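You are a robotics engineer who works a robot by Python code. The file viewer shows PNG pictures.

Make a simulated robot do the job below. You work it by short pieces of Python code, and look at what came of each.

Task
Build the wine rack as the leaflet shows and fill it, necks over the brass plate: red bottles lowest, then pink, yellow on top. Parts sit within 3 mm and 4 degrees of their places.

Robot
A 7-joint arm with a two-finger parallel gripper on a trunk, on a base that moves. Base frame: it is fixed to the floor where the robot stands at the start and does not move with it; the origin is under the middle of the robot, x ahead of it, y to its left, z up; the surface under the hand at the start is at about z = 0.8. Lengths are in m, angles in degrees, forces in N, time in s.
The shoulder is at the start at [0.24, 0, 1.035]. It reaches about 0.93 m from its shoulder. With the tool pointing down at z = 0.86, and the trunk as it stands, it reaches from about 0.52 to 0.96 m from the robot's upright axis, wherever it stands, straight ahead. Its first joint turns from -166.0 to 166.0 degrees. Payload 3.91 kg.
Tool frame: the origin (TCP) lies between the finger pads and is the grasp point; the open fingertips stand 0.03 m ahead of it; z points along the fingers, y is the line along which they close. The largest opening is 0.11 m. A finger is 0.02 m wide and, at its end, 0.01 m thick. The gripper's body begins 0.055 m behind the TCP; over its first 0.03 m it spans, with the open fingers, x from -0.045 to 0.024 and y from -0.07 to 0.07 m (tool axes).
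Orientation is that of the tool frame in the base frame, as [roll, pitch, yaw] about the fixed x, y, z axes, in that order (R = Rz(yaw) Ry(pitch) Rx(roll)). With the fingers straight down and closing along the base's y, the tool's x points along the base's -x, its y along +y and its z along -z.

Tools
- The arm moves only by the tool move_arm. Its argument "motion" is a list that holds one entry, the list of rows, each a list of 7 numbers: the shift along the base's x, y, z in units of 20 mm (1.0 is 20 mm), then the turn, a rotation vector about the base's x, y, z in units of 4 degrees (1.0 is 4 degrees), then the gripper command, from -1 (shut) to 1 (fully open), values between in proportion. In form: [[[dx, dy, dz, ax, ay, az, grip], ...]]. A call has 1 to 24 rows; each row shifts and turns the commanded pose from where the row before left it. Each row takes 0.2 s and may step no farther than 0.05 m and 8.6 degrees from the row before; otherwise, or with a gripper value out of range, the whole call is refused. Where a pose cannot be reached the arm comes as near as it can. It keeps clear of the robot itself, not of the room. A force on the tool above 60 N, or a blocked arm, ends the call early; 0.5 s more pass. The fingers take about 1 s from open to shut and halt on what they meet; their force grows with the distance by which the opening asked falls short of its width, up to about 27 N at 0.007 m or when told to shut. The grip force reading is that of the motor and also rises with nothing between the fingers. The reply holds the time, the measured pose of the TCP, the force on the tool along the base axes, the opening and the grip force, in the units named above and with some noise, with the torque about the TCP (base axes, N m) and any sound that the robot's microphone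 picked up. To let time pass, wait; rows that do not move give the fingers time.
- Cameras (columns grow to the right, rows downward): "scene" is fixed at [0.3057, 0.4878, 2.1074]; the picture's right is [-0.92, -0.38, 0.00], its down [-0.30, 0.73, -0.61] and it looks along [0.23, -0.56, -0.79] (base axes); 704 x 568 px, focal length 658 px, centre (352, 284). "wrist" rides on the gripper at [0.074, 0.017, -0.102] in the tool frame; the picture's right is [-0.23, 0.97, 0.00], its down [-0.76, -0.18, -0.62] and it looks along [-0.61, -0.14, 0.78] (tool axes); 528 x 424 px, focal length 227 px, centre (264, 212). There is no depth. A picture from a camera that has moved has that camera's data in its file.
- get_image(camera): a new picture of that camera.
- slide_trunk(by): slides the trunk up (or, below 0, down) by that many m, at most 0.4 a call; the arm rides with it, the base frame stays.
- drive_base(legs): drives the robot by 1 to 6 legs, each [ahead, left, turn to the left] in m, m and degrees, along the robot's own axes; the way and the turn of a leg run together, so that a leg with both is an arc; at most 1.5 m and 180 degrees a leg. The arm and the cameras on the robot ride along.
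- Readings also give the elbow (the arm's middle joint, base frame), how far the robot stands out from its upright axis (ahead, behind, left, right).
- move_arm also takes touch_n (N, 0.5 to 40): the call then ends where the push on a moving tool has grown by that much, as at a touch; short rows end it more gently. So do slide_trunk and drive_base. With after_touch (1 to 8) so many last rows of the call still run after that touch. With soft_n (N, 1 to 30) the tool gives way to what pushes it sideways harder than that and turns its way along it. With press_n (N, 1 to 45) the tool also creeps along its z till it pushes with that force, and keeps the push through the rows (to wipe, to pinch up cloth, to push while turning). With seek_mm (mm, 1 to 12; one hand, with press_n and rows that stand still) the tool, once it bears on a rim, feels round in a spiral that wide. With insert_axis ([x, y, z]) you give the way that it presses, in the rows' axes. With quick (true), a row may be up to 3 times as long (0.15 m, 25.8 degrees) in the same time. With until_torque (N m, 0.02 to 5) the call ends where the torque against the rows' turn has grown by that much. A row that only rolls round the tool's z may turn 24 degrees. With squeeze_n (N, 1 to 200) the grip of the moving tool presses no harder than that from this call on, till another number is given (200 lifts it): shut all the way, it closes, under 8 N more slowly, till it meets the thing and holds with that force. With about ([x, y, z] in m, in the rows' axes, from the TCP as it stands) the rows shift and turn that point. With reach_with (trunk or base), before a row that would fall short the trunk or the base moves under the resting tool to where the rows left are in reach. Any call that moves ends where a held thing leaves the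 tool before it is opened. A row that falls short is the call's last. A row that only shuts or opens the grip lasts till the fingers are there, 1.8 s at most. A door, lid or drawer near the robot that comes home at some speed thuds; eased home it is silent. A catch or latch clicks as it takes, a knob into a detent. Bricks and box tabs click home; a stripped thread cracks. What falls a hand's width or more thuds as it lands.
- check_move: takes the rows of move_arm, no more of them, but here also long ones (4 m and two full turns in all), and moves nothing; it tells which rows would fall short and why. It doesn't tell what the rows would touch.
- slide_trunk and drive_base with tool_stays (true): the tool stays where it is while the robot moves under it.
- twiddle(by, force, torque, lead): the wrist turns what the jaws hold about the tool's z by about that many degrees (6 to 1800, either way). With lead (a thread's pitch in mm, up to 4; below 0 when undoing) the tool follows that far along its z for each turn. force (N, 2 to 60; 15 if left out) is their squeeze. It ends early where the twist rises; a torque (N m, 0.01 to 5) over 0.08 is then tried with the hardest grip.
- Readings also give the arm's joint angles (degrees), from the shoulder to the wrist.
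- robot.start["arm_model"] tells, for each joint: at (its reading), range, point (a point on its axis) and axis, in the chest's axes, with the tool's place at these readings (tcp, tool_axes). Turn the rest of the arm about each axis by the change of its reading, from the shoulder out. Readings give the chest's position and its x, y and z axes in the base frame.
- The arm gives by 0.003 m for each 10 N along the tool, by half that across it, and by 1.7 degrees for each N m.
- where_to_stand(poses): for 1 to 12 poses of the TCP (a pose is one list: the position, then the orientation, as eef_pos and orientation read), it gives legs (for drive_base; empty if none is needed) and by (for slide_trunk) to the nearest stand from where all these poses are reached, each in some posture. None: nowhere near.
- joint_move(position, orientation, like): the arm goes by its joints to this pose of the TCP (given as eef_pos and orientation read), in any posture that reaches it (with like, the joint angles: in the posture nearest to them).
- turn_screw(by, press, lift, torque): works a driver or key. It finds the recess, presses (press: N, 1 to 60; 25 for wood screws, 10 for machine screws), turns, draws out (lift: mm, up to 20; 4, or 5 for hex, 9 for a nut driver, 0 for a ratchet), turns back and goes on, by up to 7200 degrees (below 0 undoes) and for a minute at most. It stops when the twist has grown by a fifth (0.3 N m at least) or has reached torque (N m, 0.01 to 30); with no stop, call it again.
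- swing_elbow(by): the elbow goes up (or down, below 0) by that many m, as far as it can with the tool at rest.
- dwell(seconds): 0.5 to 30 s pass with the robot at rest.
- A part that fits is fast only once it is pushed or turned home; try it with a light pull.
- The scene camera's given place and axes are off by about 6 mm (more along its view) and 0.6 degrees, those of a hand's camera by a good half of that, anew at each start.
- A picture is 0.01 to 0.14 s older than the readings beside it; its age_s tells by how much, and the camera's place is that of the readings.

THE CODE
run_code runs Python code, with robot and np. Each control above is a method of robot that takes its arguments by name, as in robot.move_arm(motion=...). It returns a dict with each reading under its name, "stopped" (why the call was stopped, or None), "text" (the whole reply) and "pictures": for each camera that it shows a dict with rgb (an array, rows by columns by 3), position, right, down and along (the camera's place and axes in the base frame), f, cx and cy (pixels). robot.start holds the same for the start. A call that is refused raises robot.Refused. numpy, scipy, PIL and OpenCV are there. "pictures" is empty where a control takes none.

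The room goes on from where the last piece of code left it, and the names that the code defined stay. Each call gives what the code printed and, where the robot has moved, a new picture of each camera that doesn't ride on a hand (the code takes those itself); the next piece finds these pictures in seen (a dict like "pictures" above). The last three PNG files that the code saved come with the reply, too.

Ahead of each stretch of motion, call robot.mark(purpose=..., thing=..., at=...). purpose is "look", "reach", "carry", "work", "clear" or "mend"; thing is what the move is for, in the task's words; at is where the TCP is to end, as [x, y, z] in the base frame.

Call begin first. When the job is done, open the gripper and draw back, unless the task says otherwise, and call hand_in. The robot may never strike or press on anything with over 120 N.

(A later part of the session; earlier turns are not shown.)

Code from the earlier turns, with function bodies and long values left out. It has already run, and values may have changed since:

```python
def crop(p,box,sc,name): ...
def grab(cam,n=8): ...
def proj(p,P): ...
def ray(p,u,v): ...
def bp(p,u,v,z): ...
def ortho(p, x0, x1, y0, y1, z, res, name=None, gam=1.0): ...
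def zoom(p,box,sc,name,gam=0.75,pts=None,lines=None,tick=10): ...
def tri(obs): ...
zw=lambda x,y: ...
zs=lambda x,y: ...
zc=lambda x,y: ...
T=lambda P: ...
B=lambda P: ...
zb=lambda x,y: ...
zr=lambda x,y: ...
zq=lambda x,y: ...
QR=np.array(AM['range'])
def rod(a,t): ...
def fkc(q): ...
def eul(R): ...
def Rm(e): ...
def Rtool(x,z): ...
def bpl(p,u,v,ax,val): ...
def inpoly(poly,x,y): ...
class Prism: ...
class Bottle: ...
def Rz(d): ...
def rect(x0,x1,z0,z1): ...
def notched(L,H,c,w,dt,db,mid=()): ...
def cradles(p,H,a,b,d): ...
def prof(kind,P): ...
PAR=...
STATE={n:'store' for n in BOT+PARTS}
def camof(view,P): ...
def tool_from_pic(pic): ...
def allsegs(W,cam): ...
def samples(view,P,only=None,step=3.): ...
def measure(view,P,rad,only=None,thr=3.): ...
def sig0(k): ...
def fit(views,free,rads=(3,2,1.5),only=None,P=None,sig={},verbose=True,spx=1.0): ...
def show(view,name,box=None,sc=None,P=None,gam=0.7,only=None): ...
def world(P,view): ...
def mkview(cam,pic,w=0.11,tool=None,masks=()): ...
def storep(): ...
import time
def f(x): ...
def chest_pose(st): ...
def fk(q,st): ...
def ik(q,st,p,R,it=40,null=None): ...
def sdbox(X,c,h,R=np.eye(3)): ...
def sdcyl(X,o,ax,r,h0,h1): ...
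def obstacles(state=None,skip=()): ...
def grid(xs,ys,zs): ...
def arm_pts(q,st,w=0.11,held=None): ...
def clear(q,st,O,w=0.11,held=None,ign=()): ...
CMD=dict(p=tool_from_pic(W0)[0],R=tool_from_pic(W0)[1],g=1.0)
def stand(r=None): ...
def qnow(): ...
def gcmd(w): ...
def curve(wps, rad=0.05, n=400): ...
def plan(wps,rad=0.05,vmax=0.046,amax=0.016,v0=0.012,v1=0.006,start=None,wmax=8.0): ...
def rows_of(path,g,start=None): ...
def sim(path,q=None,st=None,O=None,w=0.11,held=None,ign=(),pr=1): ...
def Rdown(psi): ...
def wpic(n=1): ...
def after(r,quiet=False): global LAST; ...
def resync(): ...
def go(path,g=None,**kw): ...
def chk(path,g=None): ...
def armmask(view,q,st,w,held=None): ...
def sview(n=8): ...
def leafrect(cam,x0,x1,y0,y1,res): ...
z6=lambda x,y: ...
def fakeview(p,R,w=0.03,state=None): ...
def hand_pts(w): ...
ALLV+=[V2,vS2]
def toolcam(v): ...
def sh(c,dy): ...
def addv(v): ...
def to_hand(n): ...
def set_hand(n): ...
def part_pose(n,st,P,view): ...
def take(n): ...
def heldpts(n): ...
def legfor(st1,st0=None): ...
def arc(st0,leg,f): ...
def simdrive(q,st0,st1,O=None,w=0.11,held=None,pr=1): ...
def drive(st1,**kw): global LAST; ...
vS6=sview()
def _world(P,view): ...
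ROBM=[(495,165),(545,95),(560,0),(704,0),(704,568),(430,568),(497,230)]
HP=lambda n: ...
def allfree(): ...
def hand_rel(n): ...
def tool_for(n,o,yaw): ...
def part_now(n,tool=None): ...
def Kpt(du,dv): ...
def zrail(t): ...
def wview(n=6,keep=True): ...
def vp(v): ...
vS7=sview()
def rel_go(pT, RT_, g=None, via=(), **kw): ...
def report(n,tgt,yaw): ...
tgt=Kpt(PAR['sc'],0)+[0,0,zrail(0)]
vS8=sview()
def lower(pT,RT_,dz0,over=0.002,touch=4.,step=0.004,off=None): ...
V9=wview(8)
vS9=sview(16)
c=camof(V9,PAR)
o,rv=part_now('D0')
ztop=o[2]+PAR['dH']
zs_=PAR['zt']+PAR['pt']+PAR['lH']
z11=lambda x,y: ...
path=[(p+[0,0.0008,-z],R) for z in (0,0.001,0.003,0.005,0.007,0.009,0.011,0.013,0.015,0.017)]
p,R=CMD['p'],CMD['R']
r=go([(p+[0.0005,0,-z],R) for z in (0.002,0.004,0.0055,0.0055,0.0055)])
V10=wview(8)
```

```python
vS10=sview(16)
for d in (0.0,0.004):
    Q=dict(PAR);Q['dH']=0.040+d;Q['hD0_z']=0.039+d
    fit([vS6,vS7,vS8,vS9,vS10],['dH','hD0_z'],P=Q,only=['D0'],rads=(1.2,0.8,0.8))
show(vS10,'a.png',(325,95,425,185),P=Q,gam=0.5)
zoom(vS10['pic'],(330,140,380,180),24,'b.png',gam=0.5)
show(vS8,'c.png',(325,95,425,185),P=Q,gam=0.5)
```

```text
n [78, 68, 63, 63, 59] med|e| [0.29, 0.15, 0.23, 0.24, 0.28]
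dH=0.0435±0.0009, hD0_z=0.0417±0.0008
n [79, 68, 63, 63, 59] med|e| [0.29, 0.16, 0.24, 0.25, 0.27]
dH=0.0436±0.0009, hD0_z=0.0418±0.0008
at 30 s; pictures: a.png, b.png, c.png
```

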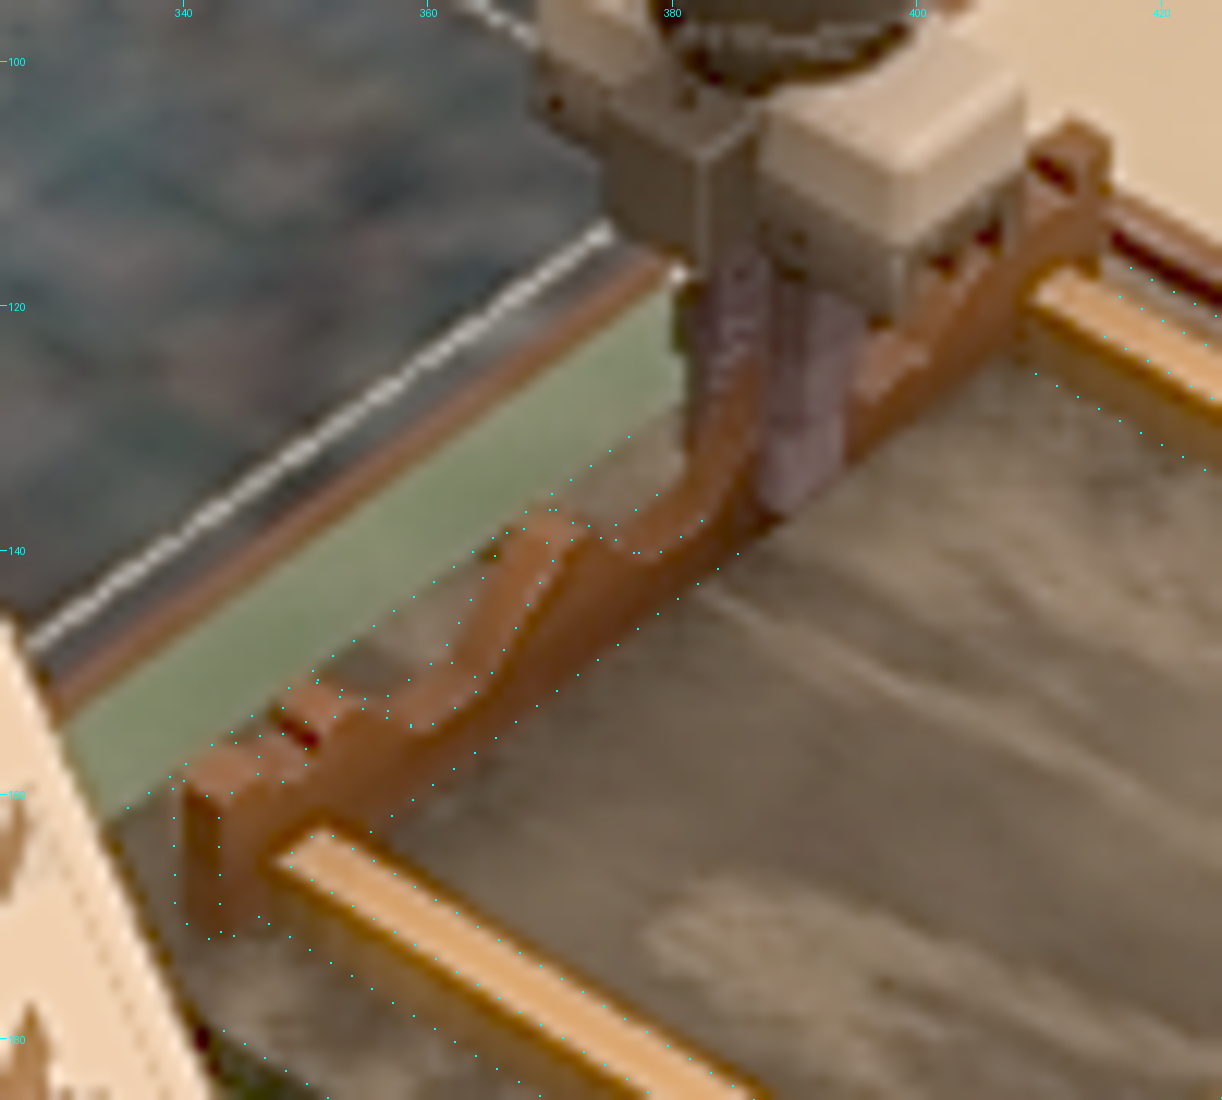

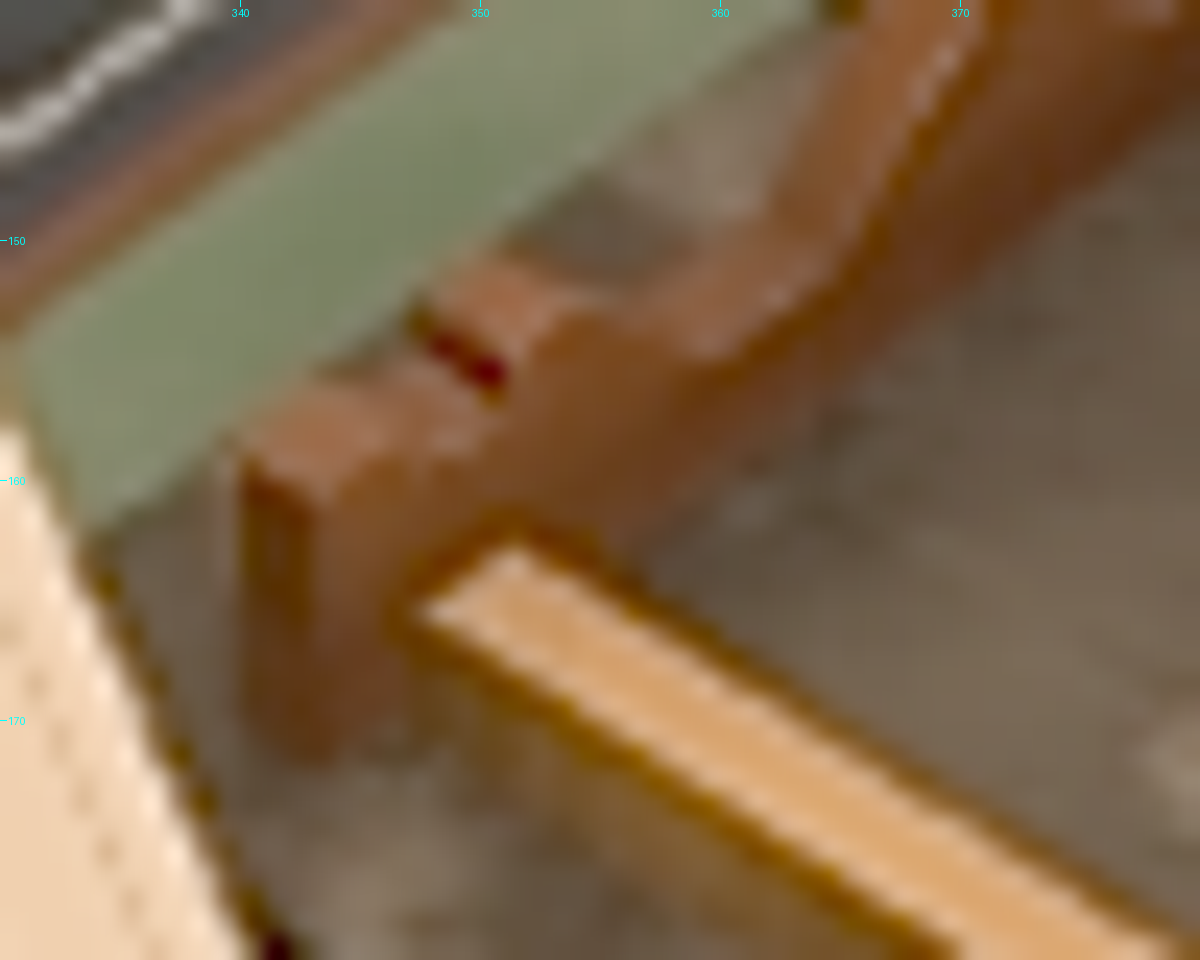

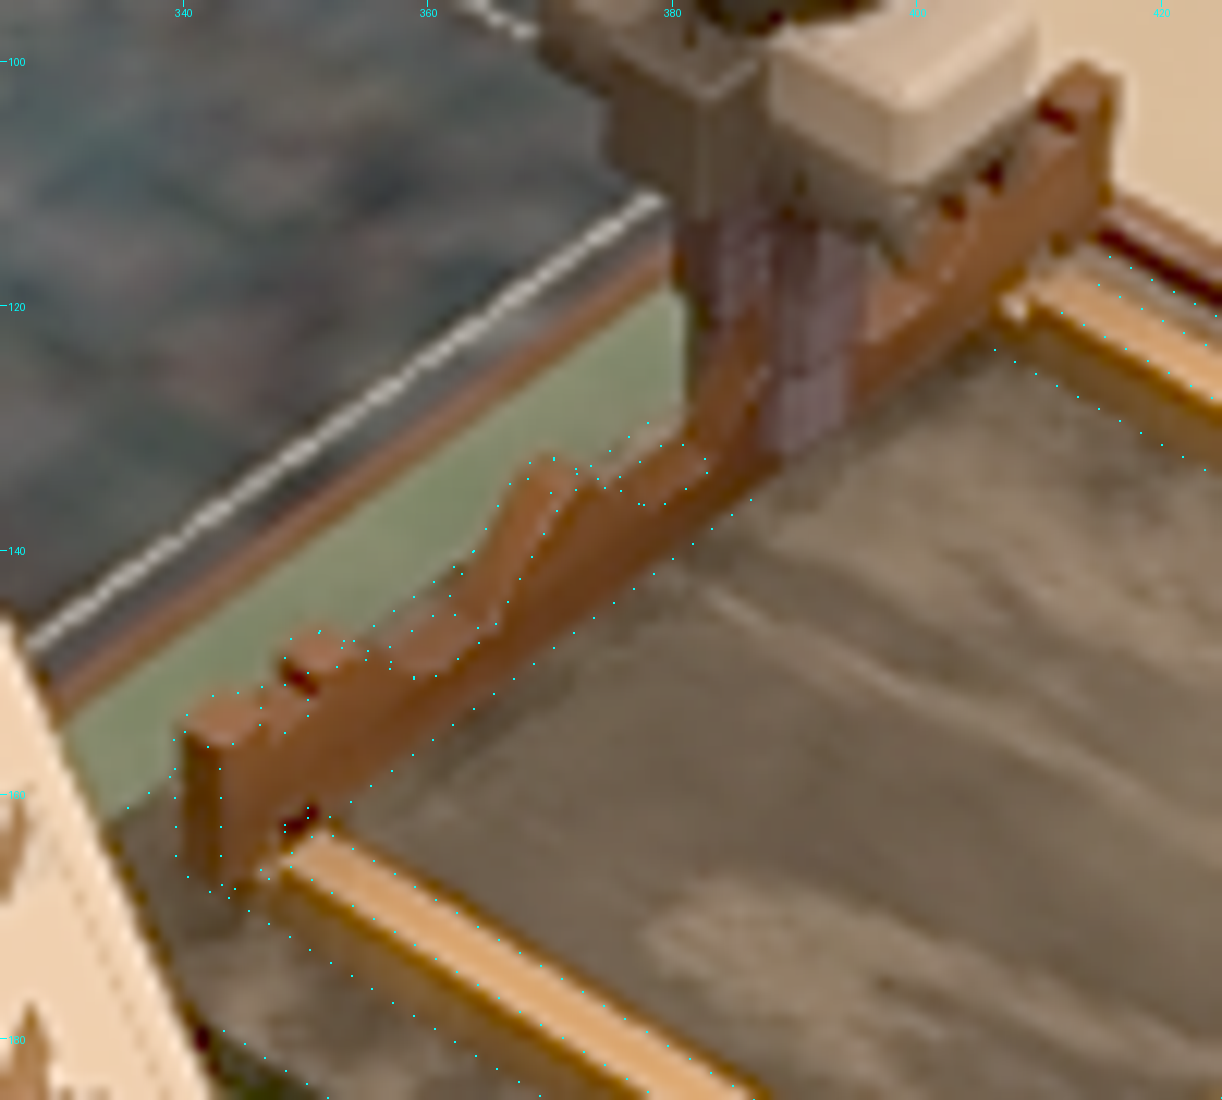

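```python
top=PAR['mt']+PAR['dH'];stop_=PAR['mt']+PAR['sH']
PAR.update(dH=0.044,gH=0.044,mt=top-0.044,sH=stop_-(top-0.044),hD0_z=0.043)
def put(n):
    o,rv=part_now(n);k='k'+n;PAR.update({k+'_u':o[0],k+'_v':o[1],k+'_z':o[2],k+'_a':rv[2]});STATE[n]='rack'
put('D0');PAR['kD0_u']-=0.0005
print({k:round(PAR[k],4) for k in('sH','mt','kD0_u','kD0_v','kD0_z','kD0_a')})
def still(path,n=2): return list(path)+[path[-1]]*n
def railgrasp(n):
    R=Rdown(-90+PAR[n+'_a']);return np.array([PAR[n+'_u'],PAR[n+'_v'],0.8465])+R[:,0]*0.041,R
pg,Rg=railgrasp('L0')
p0_,R0_=CMD['p'],CMD['R']
def cutpath(path,k): return path[:k],path[k:]
pa=plan([(p0_+[0,0,0.08],R0_),([0.93,-0.46,1.12],Rg),([0.70,0.03,1.12],Rg),(pg+[0.012,-0.025,0.2],Rg)],rad=[0.05,0.12,0.12],vmax=0.049,amax=0.025,v0=0.02,v1=0.02)
O=obstacles(skip=['D0']);q1,_,_=sim(pa,O=O,w=0.026,pr=2);chk(pa[:24])
pb=plan([(pg+[0,0,0.1],Rg),(pg,Rg)],start=pa[-1],v1=0.004);q2,_,_=sim(pb,q1,O=obstacles(skip=['L0','L1','L2','table']),w=0.026)
```

```text
{'sH': 0.0753, 'mt': 0.0047, 'kD0_u': np.float64(1.0576), 'kD0_v': np.float64(-0.5915), 'kD0_z': np.float64(0.8268), 'kD0_a': np.float64(-0.2979)}
0 [ 1.0553 -0.6273  0.8872] [ 53.  87. -98.  53.  92. -81. -90.] el [ 0.698 -0.591  1.144] 0.0 (0.043, 'fing', 'plate')
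1 [ 1.052  -0.6228  0.9307] [ 55.  90. -97.  57.  94. -84. -88.] el [ 0.692 -0.599  1.168] 0.0 (0.087, 'fing', 'plate')
2 [ 1.0365 -0.6021  0.9709] [ 58.  94. -95.  66.  96. -87. -83.] el [ 0.675 -0.612  1.191] 0.0 (0.112, 'elbow', 'R1')
3 [ 1.0145 -0.5727  1.0021] [ 61.  97. -93.  76.  97. -89. -76.] el [ 0.656 -0.623  1.21 ] 0.0 (0.123, 'elbow', 'R1')
4 [ 0.9923 -0.5432  1.033 ] [ 64. 100. -91.  84. 100. -90. -70.] el [ 0.641 -0.629  1.229] 0.0 (0.138, 'elbow', 'R1')
5 [ 0.97   -0.5126  1.0628] [ 66. 102. -88.  91. 102. -92. -65.] el [ 0.629 -0.632  1.248] 0.0 (0.145, 'upper', 'Y1')
6 [ 0.9472 -0.478   1.0873] [ 67. 105. -85.  97. 105. -93. -59.] el [ 0.621 -0.632  1.264] 0.0 (0.147, 'upper', 'Y1')
7 [ 0.9244 -0.4397  1.1053] [ 67. 107. -82. 103. 108. -94. -53.] el [ 0.618 -0.629  1.277] 0.0 (0.141, 'palm', 'leaf')
8 [ 0.9021 -0.3984  1.1161] [ 67. 108. -80. 109. 110. -93. -46.] el [ 0.621 -0.623  1.288] 0.0 (0.117, 'fing', 'leaf')
9 [ 0.8809 -0.3553  1.12  ] [ 65. 110. -78. 114. 113. -92. -39.] el [ 0.63  -0.614  1.298] 0.0 (0.099, 'fing', 'leaf')
10 [ 0.8604 -0.3117  1.12  ] [ 61. 111. -78. 118. 114. -91. -31.] el [ 0.644 -0.601  1.307] 0.0 (0.097, 'fing', 'Y2')
11 [ 0.8399 -0.2681  1.12  ] [ 57. 113. -77. 121. 116. -89. -24.] el [ 0.662 -0.583  1.317] 0.0 (0.081, 'fing', 'Y2')
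12 [ 0.8195 -0.2245  1.12  ] [ 52. 115. -77. 123. 118. -87. -17.] el [ 0.682 -0.559  1.328] 0.0 (0.082, 'fing', 'Y2')
13 [ 0.799  -0.1809  1.12  ] [ 46. 117. -77. 124. 119. -85. -10.] el [ 0.702 -0.529  1.339] 0.0 (0.104, 'fing', 'P3')
14 [ 0.7785 -0.1373  1.12  ] [ 39. 119. -78. 124. 120. -83.  -4.] el [ 0.721 -0.494  1.35 ] 0.0 (0.092, 'fing', 'P2')
15 [ 0.758  -0.0936  1.12  ] [ 31. 121. -80. 122. 121. -82.   2.] el [ 0.736 -0.453  1.36 ] 0.0 (0.068, 'fing', 'P2')
16 [ 0.7373 -0.0501  1.1192] [ 22. 122. -82. 120. 122. -80.   7.] el [ 0.748 -0.409  1.367] 0.0 (0.06, 'fing', 'P2')
17 [ 0.7156 -0.0073  1.1151] [ 14. 124. -85. 117. 122. -79.  11.] el [ 0.755 -0.363  1.371] 0.0 (0.071, 'fing', 'P2')
18 [0.693  0.0344 1.1072] [  5. 124. -89. 114. 122. -78.  16.] el [ 0.758 -0.317  1.371] 0.0 (0.099, 'fing', 'P2')
19 [0.6695 0.0749 1.0957] [ -4. 123. -93. 110. 121. -77.  19.] el [ 0.756 -0.27   1.366] 0.0 (0.133, 'fing', 'P2')
20 [0.6455 0.1139 1.0807] [-13. 122. -97. 106. 120. -76.  22.] el [ 0.751 -0.225  1.357] 0.0 (0.139, 'upper', 'Y1')
21 [0.6226 0.1492 1.0643] [ -20.  120. -100.  101.  118.  -75.   25.] el [ 0.742 -0.184  1.344] 0.0 (0.139, 'upper', 'Y1')
22 [0.6065 0.1739 1.0528] [ -26.  118. -103.   98.  117.  -75.   26.] el [ 0.733 -0.156  1.334] 0.0 (0.138, 'upper', 'Y1')
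23 [0.5978 0.1874 1.0465] [ -28.  117. -104.   96.  117.  -75.   27.] el [ 0.727 -0.142  1.328] 0.0 (0.138, 'upper', 'Y1')
24 rows; worst (0.043, 'fing', 'plate', 0) err 0.0 maxdq 10 end q [ -28.  117. -104.   96.  117.  -75.   27.] elbow [ 0.727 -0.142  1.328]
check: every row is in reach
8 rows; worst (0.059, 'palm', 'D2', 7) err 0.0 maxdq 4 end q [ -38.  100. -119.   89.  102.  -61.   31.] elbow [ 0.72  -0.08   1.217]
at 30 s; pictures: scene
```

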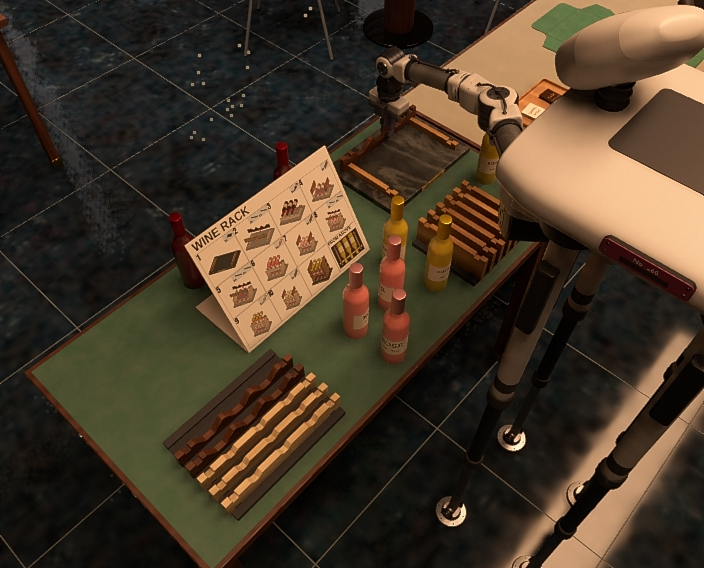

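```python
robot.mark(purpose='clear',thing='dark rail',at=B(p0_+[0,0,0.08]).tolist())
r=go([(p0_+[0,0,0.004],R0_)],gcmd(0.026)) if False else go([(p0_,R0_)],gcmd(0.026))
robot.mark(purpose='reach',thing='light rail',at=B(pg).tolist())
r=go(pa);print('pred',q1.round(0))
V11=wview(4);vS11=sview();vS11['masks'].append(ROBM)
show(V11,'a.png',sc=2);show(vS11,'b.png',(320,90,480,220))
q2,wo,_=sim(pb,O=obstacles(skip=['L0','L1','L2','table']),w=0.026)
```

```text
t 31.8 stop None p [ 1.0564 -0.6281  0.8734] err mm [ 1.  -0.8  8.4] deg [-0.02 -0.03 -0.02] F [-0.1 -0.   0.4] M [-0.01 -0.   -0.01] w 0.0257 gf 0.1 
   q [52.1, 85.5, -98.5, 51.3, 91.8, -80.4, -90.8] elbow [ 0.701 -0.586  1.138] stand [ 0.2174 -0.3214 -0.5296  1.1699] {'mean force': [-0.02, 0.08, 0.39], "joints allow a turn about the tool's z of": [260.0, -80.0]}
t 37.6 stop None p [0.5979 0.1849 1.0489] err mm [ 0.1 -2.5  2.4] deg [ 0.02  0.52 -0.02] F [ 0.2 -0.6 -0.2] M [0.   0.02 0.03] w 0.0257 gf 0.1 
   q [-25.9, 104.4, -90.6, 96.0, 104.7, -87.6, 31.4] elbow [ 0.756 -0.142  1.259] stand [ 0.2182 -0.3205 -0.5296  1.168 ] {"joints allow a turn about the tool's z of": [150.0, -200.0]}
pred [ -28.  117. -104.   96.  117.  -75.   27.]
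8 rows; worst (0.053, 'fore', 'P2', 7) err 0.0 maxdq 3 end q [ -34.   89. -106.   89.   90.  -74.   33.] elbow [ 0.741 -0.098  1.154]
at 38 s; pictures: scene, a.png, b.png
```

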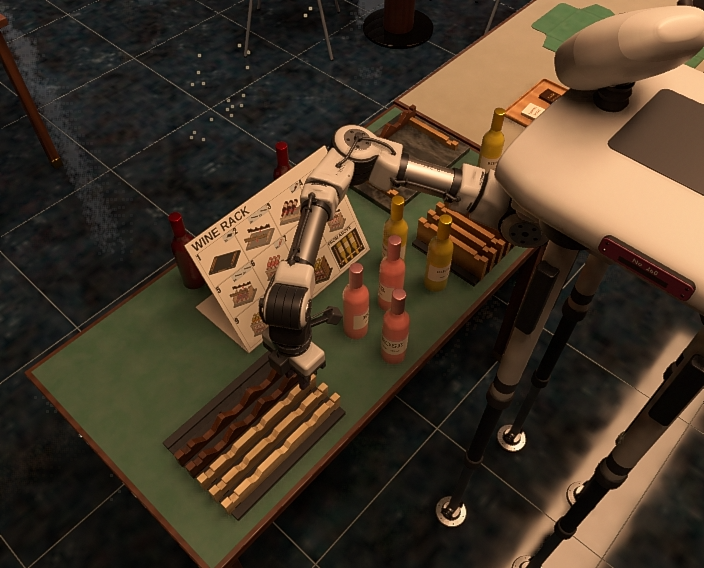

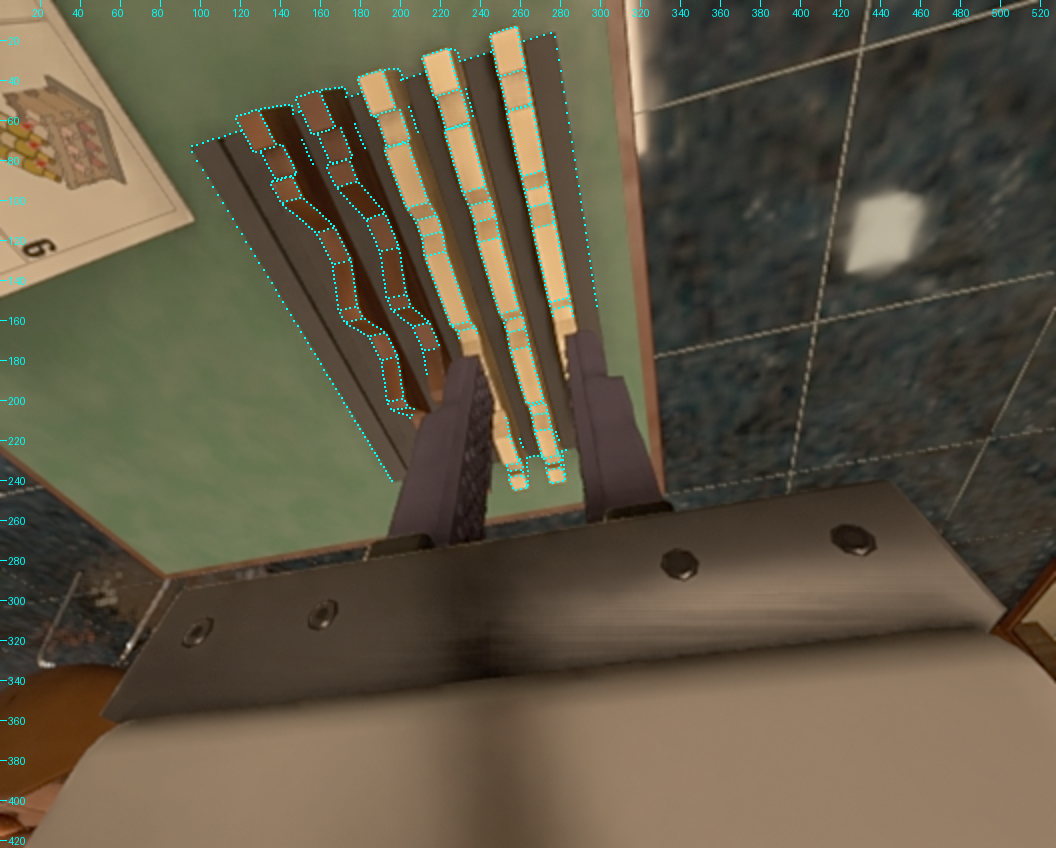

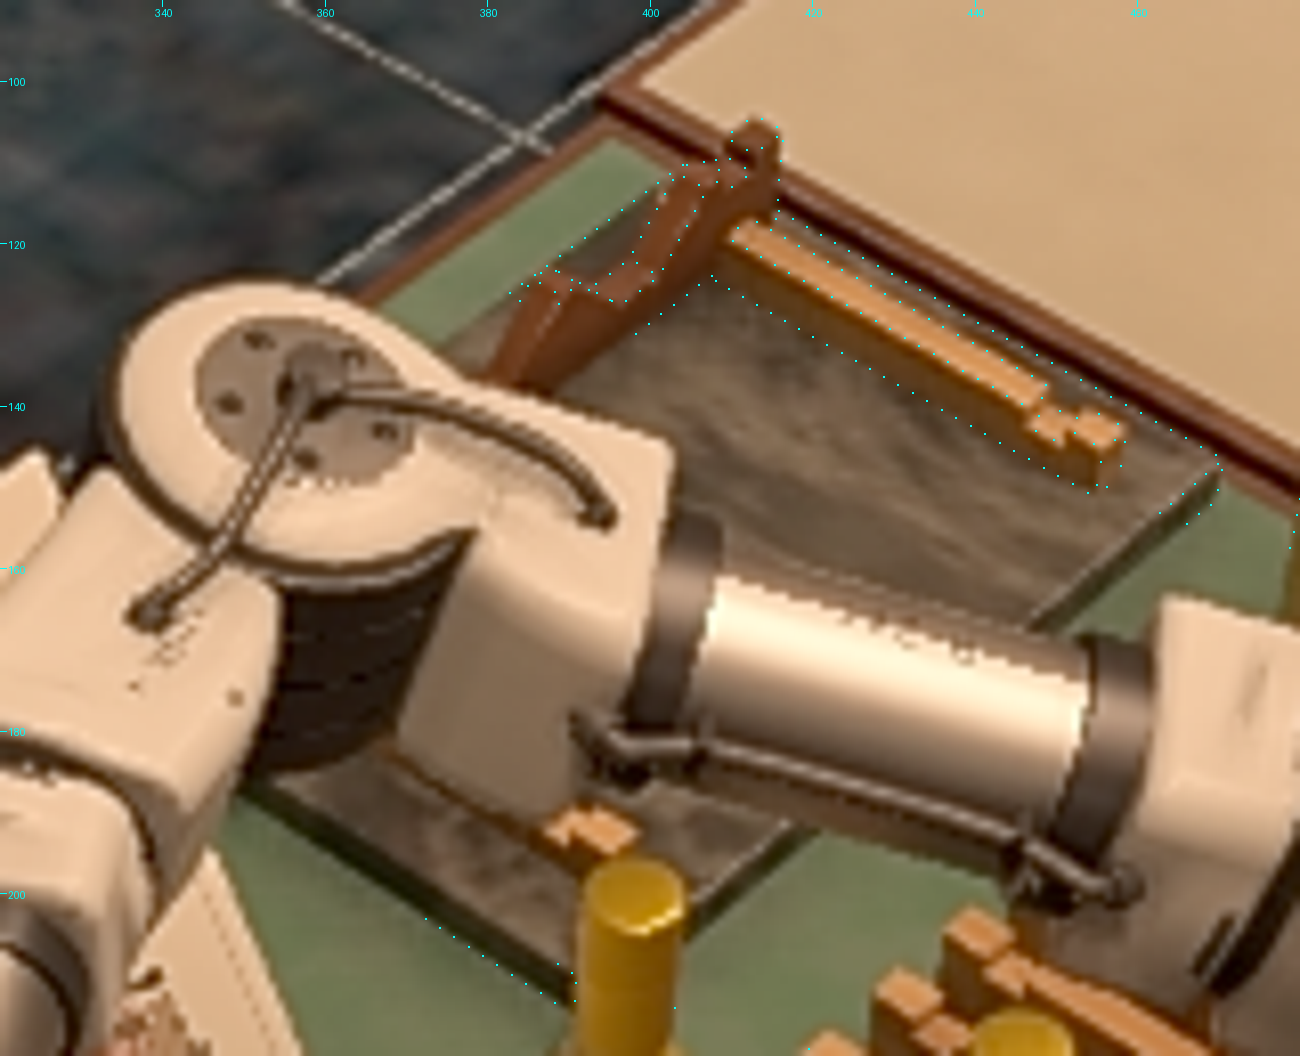

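```python
print(tool_from_pic(wpic())[0],V11['p'],CMD['p'])
def rel_path(wps,settle=0,**pk):
    p,R=tool_from_pic(wpic());dp=CMD['p']-p;dR=CMD['R']@R.T
    return still(plan([(np.array(a)+dp,dR@b) for a,b in wps],**pk),settle)
pb=plan([(pg+[0,0,0.1],Rg),(pg+[0,0,-0.001],Rg)],v1=0.003)
r=go(still(pb,1));print('off',(tool_from_pic(wpic())[0]-pg)*1e3)
V12=wview(4);show(V12,'a.png',sc=2)
```

```text
[0.5979 0.1849 1.0489] [0.5979 0.1849 1.0489] [0.5978 0.1874 1.0465]
t 39.5 stop None p [0.588  0.2107 0.8499] err mm [ 2.2 -1.7  4.4] deg [ 0.11  0.42 -0.02] F [-0.2  0.6  4.6] M [-0.04 -0.13 -0.04] w 0.0258 gf 0.1 
   q [-32.7, 88.6, -105.5, 89.3, 89.1, -74.2, 32.0] elbow [ 0.744 -0.102  1.151] stand [ 0.2174 -0.3206 -0.5296  1.1703] {"joints allow a turn about the tool's z of": [140.0, -200.0]}
off [ 2.2334 -1.7127  3.4165]
at 40 s; pictures: scene, a.png
```

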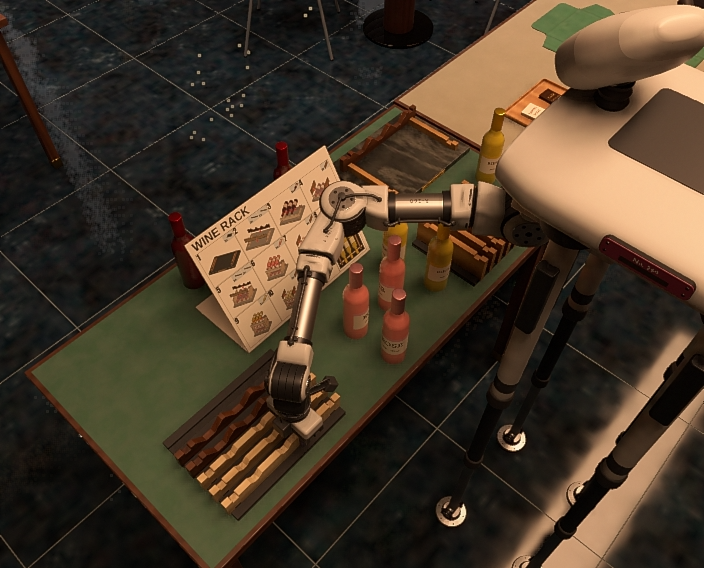

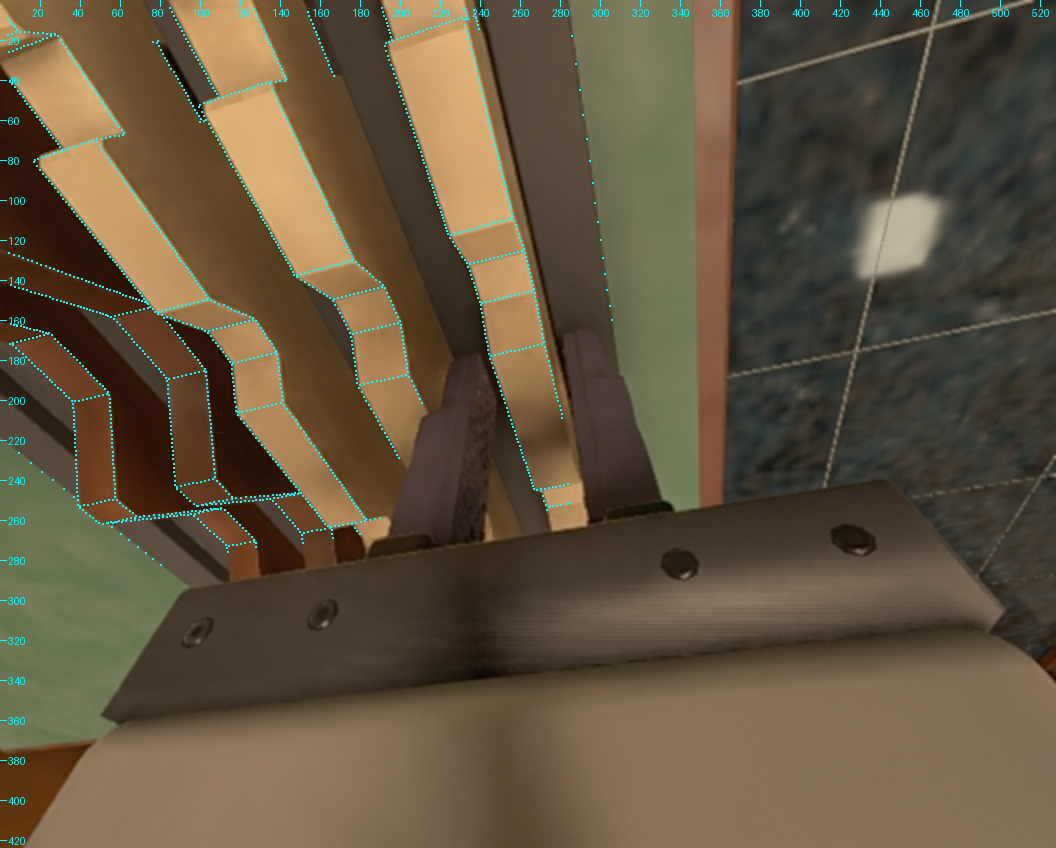

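```python
def railgrasp(n):
    R=Rdown(-90+PAR[n+'_a']);return np.array([PAR[n+'_u'],PAR[n+'_v'],0.8535 if n[0]=='L' else 0.850])+R[:,0]*0.041,R
pg,Rg=railgrasp('L0')
p,R=tool_from_pic(wpic());dR=CMD['R']@R.T
pc_=CMD['p']+[-0.0017,0.0015,0.005]
r=go([(pc_,dR@Rg),(pc_,dR@Rg)],[gcmd(0.026),-1.0]);print('off',(tool_from_pic(wpic())[0]-pg)*1e3)
take('L0')
V13=wview(4);fit([V13],HP('L0'),only=['L0'],rads=(2,1.5,1),sig=dict(hL0_rx=0.15,hL0_ry=0.15,hL0_rz=0.3));show(V13,'a.png',sc=2)
```

```text
t 40.4 stop None p [0.5861 0.2123 0.8521] err mm [ 2.  -1.5  1.6] deg [-0.27  0.43 -0.07] F [0.7 0.8 0.4] M [-0.01 -0.   -0.02] w 0.0136 gf 26.5 
   q [-33.4, 89.8, -106.3, 89.2, 90.2, -74.0, 32.4] elbow [ 0.741 -0.1    1.159] stand [ 0.2177 -0.3201 -0.5296  1.1701] {"joints allow a turn about the tool's z of": [140.0, -200.0]}
off [ 0.29   -0.0491 -1.3908]
in hand [-0.0413  0.0003  0.0451]
n [179] med|e| [0.12]
hL0_x=-0.0429±0.0001, hL0_y=-0.0006±0.0002, hL0_z=0.0480±0.0004, hL0_rx=-0.0058±0.1461, hL0_ry=-0.0043±0.1468, hL0_rz=-0.0426±0.1003
at 40 s; pictures: scene, a.png
```

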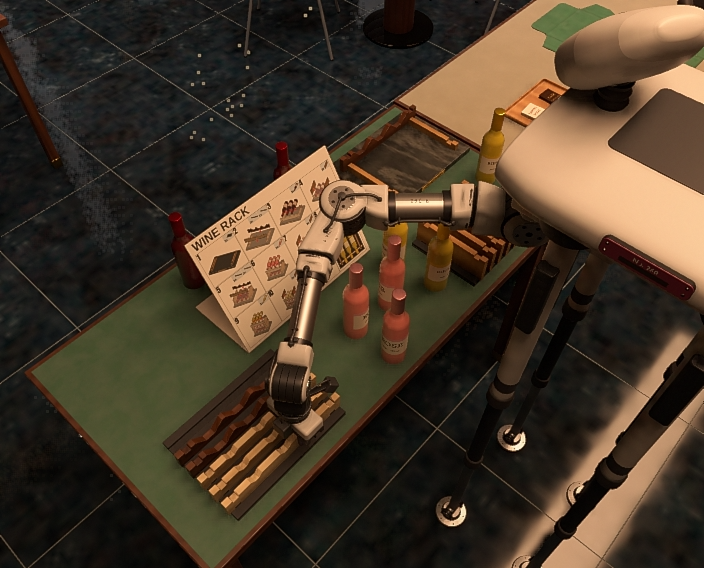

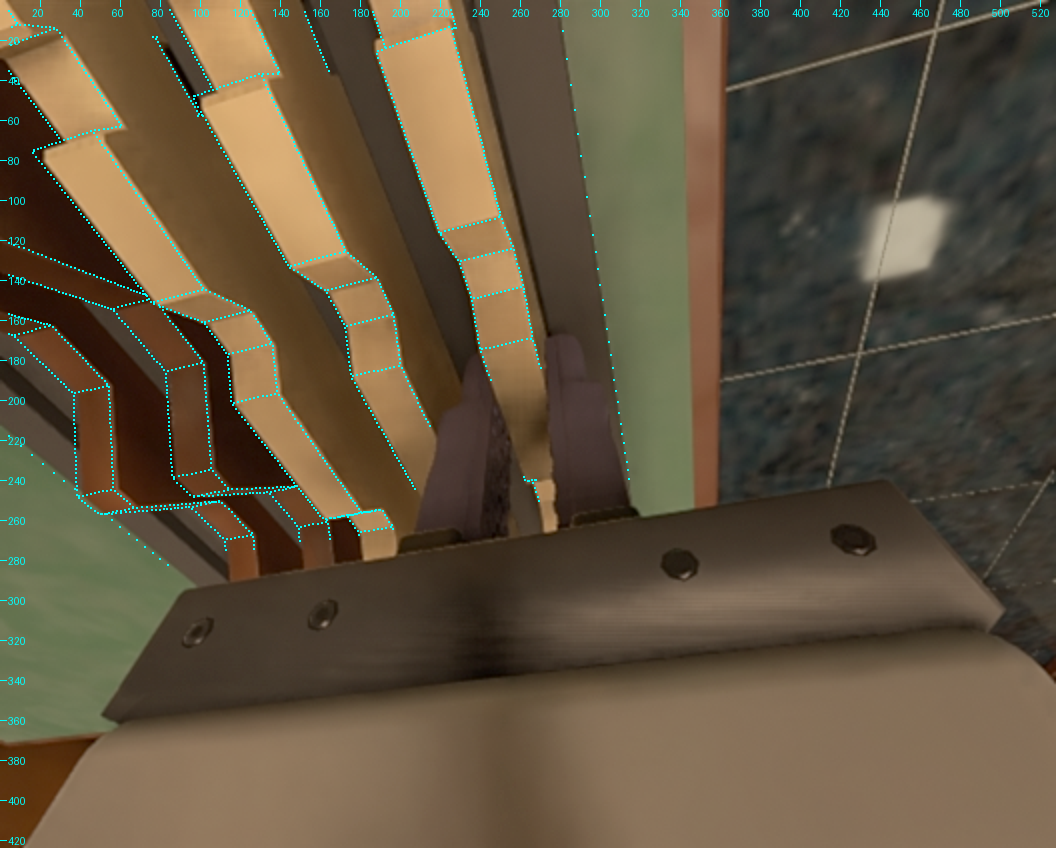

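```python
print(V13['p'],tool_from_pic(wpic())[0])
for i in range(3):
    r_=robot.get_image(camera='wrist');print(r_['text'],r_['taken'],r_['pictures']['wrist']['position'],r_['pictures']['wrist']['age_s']);time.sleep(0.3)
ALLV.remove(V13) if False else None
V14=wview(4);Q=dict(PAR)
fit([V14],HP('L0'),only=['L0'],rads=(2,1.5,1),sig=dict(hL0_rx=0.15,hL0_ry=0.15,hL0_rz=0.3),P=Q)
for v in (V11,V12,V13,V14):
    Q=dict(PAR);fit([v],vp(v),only=['L1','L2','D1','D2'],rads=(3,2,1.5,1),P=Q,sig={k:(0.003 if int(k[-1])<3 else 0.05) for k in vp(v)},verbose=False);print(np.array([Q[k] for k in vp(v)])*[1e3,1e3,1e3,1,1,1],v['p'])
show(V14,'a.png',sc=2)
```

```text
[0.5861 0.2123 0.8521] [0.5861 0.2123 0.8521]
taken  [ 0.5825 -0.0587  0.9546] 0.069
taken  [ 0.5825 -0.0587  0.9546] 0.069
taken  [ 0.5825 -0.0587  0.9546] 0.069
n [177] med|e| [0.13]
hL0_x=-0.0429±0.0001, hL0_y=-0.0006±0.0002, hL0_z=0.0480±0.0004, hL0_rx=-0.0122±0.1463, hL0_ry=-0.0091±0.1469, hL0_rz=-0.0453±0.1016
[ 0.2537 -0.278   0.4977  0.0043 -0.0029 -0.0025] [0.5979 0.1849 1.0489]
[ 0.3779 -0.4041  0.038  -0.0117  0.0284  0.0315] [0.588  0.2107 0.8499]
[-0.0752 -1.1216  1.0779  0.0098  0.0234  0.0181] [0.5861 0.2123 0.8521]
[-0.0882 -1.148   1.1081  0.0103  0.0258  0.0207] [0.5861 0.2123 0.8521]
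at 40 s; pictures: a.png
```

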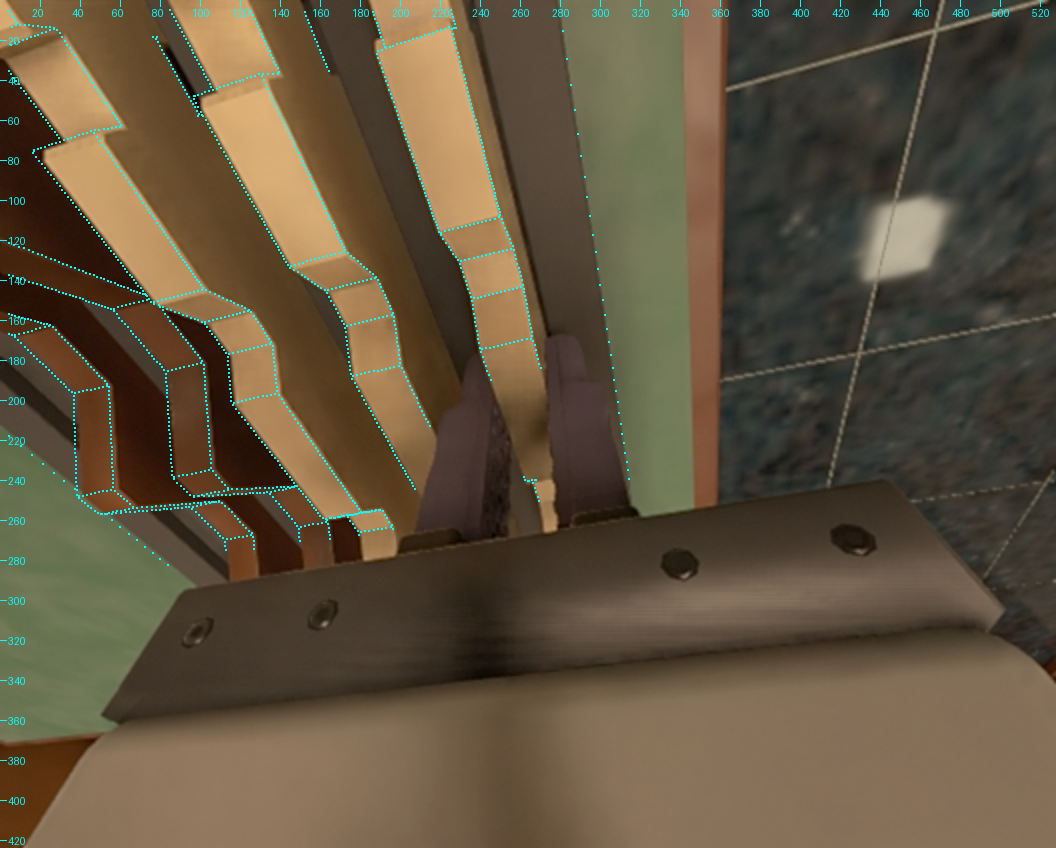

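```python
for v in (V13,V14): ALLV[v['id']]=None
def live(): return [v for v in ALLV if v is not None]
n='L0';PAR['hL0_z']=0.047
tgt=Kpt(-PAR['sc'],0)+[0,0,zrail(0)];pT,RTg=tool_for(n,tgt,PAR['K_a'])
robot.mark(purpose='carry',thing='light rail',at=B(pT).tolist())
p,R=tool_from_pic(wpic());dR=CMD['R']@R.T
p0_=CMD['p'];Rc=CMD['R']
pa=plan([(p0_+[0,0,0.06],Rc),([0.62,0.16,1.135],Rc),([0.80,-0.2,1.135],Rc),([0.885,-0.56,1.125],dR@RTg)],rad=[0.03,0.13,0.15],vmax=0.049,amax=0.022,v0=0.008,v1=0.02)
H_=heldpts(n);q1,wo,_=sim(pa[2:],w=0.014,held=H_);t=chk(pa[:24]);print(len(pa))
pb=plan([(pT+[0,0,0.2],dR@RTg),(pT+[0,0,0.03],dR@RTg)],start=pa[-1],rad=0.08,v1=0.003);sim(pb,q1,w=0.014,held=H_,O=obstacles(skip=['sill','plate','table']))
```

```text
22 rows; worst (0.05, 'held', 'P2', 6) err 0.0 maxdq 8 end q [  76.   89.  -65.  101.   94. -114.  -65.] elbow [ 0.573 -0.665  1.177]
check: every row is in reach
24
9 rows; worst (0.023, 'fore', 'Y3', 8) err 0.0 maxdq 4 end q [ 81.  73. -82.  94.  73. -98. -81.] elbow [ 0.541 -0.659  1.067]
at 40 s; pictures: scene
```

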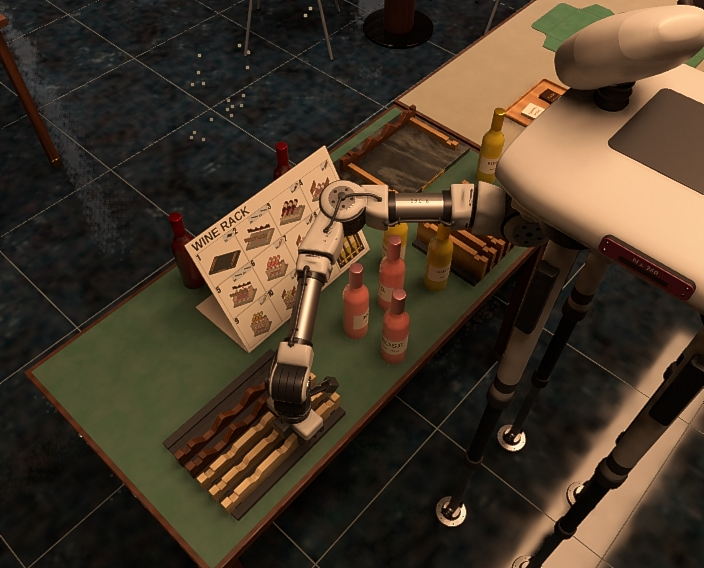

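```python
_ik=ik
def ik(q,st,p,R,it=40,null=True):
    q,e=_ik(q,st,p,R,it)
    if null:
        for k in range(2):
            ex=np.maximum(q-(QR[:,1]-15),0)+np.minimum(q-(QR[:,0]+15),0)
            if abs(ex).max()<0.2: break
            p1,R1,pts,axs=fk(q,st);J=np.r_[np.cross(axs,p1-pts).T,0.3*axs.T];nv=np.linalg.svd(J)[2][-1]
            q,e=_ik(np.clip(q-np.clip(0.8*(nv@ex),-4,4)*nv,QR[:,0],QR[:,1]),st,p,R,it)
    return q,e
q1,wo,_=sim(pa[2:],w=0.014,held=H_);sim(pb,q1,w=0.014,held=H_,O=obstacles(skip=['sill','plate','table']))
r=go(pa);print('pred',q1.round(0))
sim(pb,w=0.014,held=H_,O=obstacles(skip=['sill','plate','table']))
V15=wview(4,keep=False);show(V15,'a.png',sc=2)
```

```text
22 rows; worst (0.05, 'held', 'P2', 6) err 0.0 maxdq 8 end q [  81.  102.  -76.  101.  104. -101.  -67.] elbow [ 0.546 -0.664  1.251]
9 rows; worst (0.046, 'fore', 'Y3', 8) err 0.0 maxdq 4 end q [ 82.  85. -94.  94.  85. -85. -78.] elbow [ 0.541 -0.673  1.137]
t 45.7 stop None p [ 0.884  -0.5626  1.1256] err mm [-1.  -2.6  0.6] deg [-0.39  0.54  0.09] F [-0.3  0.4 -1.1] M [-0.05  0.03  0.02] w 0.0135 gf 27.4 
   q [80.4, 102.4, -76.6, 100.0, 104.7, -100.8, -67.9] elbow [ 0.546 -0.664  1.253] stand [ 0.2177 -0.3201 -0.5296  1.1701] {"joints allow a turn about the tool's z of": [120.0, -100.0]}
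pred [  81.  102.  -76.  101.  104. -101.  -67.]
9 rows; worst (0.047, 'fore', 'Y3', 8) err 0.0 maxdq 4 end q [ 82.  85. -95.  94.  85. -85. -78.] elbow [ 0.541 -0.673  1.139]
at 46 s; pictures: scene, a.png
```

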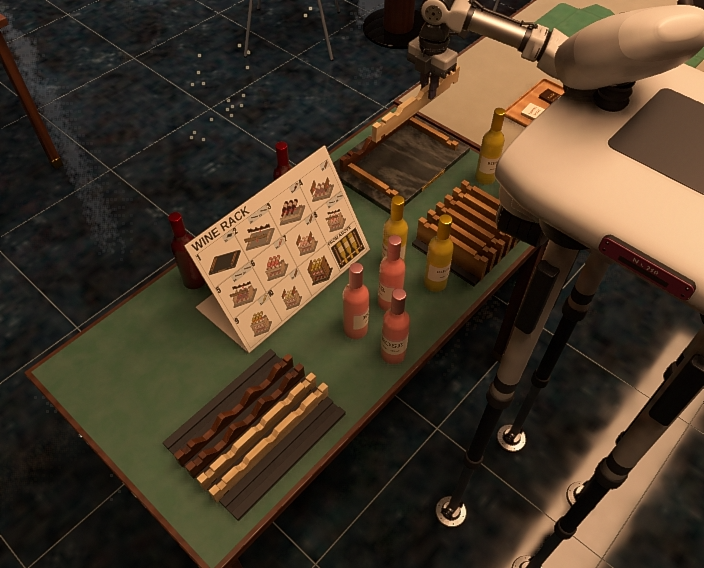

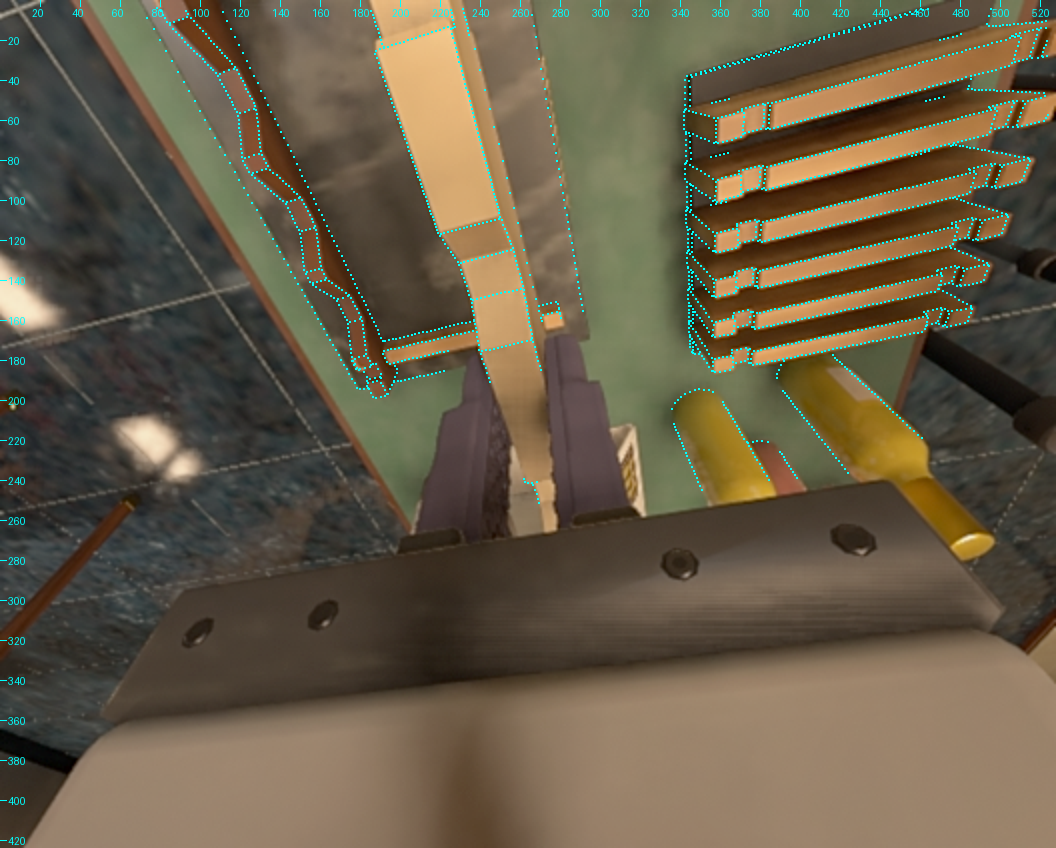

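```python
OFF=np.array([0.0005,-0.002,0.002])
p,R=tool_from_pic(wpic());dR=CMD['R']@R.T
pb=plan([(pT-OFF+[0,0,0.2],dR@RTg),(pT-OFF+[0,0,0.024],dR@RTg)],rad=0.08,v1=0.003)
r=go(still(pb,2))
def rackp(names): return ['k'+n+s for n in names for s in('_u','_v','_z','_a')]
def measure_place(n,tgt,yaw,only,name='a.png',box=(0,0,400,270)):
    v=wview(8)
    fit([v],HP(n),only=[n],rads=(2,1.5,1),sig={'h'+n+'_rx':0.1,'h'+n+'_ry':0.1,'h'+n+'_rz':0.15,'h'+n+'_z':0.001})
    e,rv=report(n,tgt,yaw)
    Q=dict(PAR);fit([v],vp(v),only=only,rads=(2,1.5,1),P=Q,sig={k:(0.0015 if int(k[-1])<3 else 0.05) for k in vp(v)},verbose=False)
    d=np.array([Q[k] for k in vp(v)]);print('view offset mm/deg',(d*[1e3,1e3,1e3,1,1,1]).round(2),'-> part off',((e+d[:3])*1e3).round(1))
    show(v,name,box,P=Q,gam=0.6);return v,e,rv,d
V16,e,rv,d=measure_place('L0',tgt,PAR['K_a'],['sill','plate','D0'])
```

```text
t 47.9 stop None p [ 0.9046 -0.6315  0.8956] err mm [ 4.3  0.3 -0.2] deg [-0.25  0.12  0.16] F [-0.1  0.7 -1.7] M [-0.07 -0.    0.02] w 0.0135 gf 27.3 
   q [80.8, 84.7, -94.8, 92.7, 84.5, -85.2, -78.1] elbow [ 0.547 -0.673  1.135] stand [ 0.2178 -0.3202 -0.5296  1.1701] {'mean force': [-0.34, -0.25, -0.92], "joints allow a turn about the tool's z of": [250.0, -90.0]}
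n [203] med|e| [0.13]
hL0_x=-0.0430±0.0001, hL0_y=-0.0005±0.0002, hL0_z=0.0476±0.0003, hL0_rx=-0.0370±0.0933, hL0_ry=-0.0172±0.0978, hL0_rz=-0.0289±0.0854
L0 off mm [ 4.   2.5 21.3] deg [ 0.16 -0.38  0.06]
view offset mm/deg [ 0.23 -0.78  0.35 -0.01  0.01  0.01] -> part off [ 4.2  1.7 21.7]
at 48 s; pictures: scene, a.png
```

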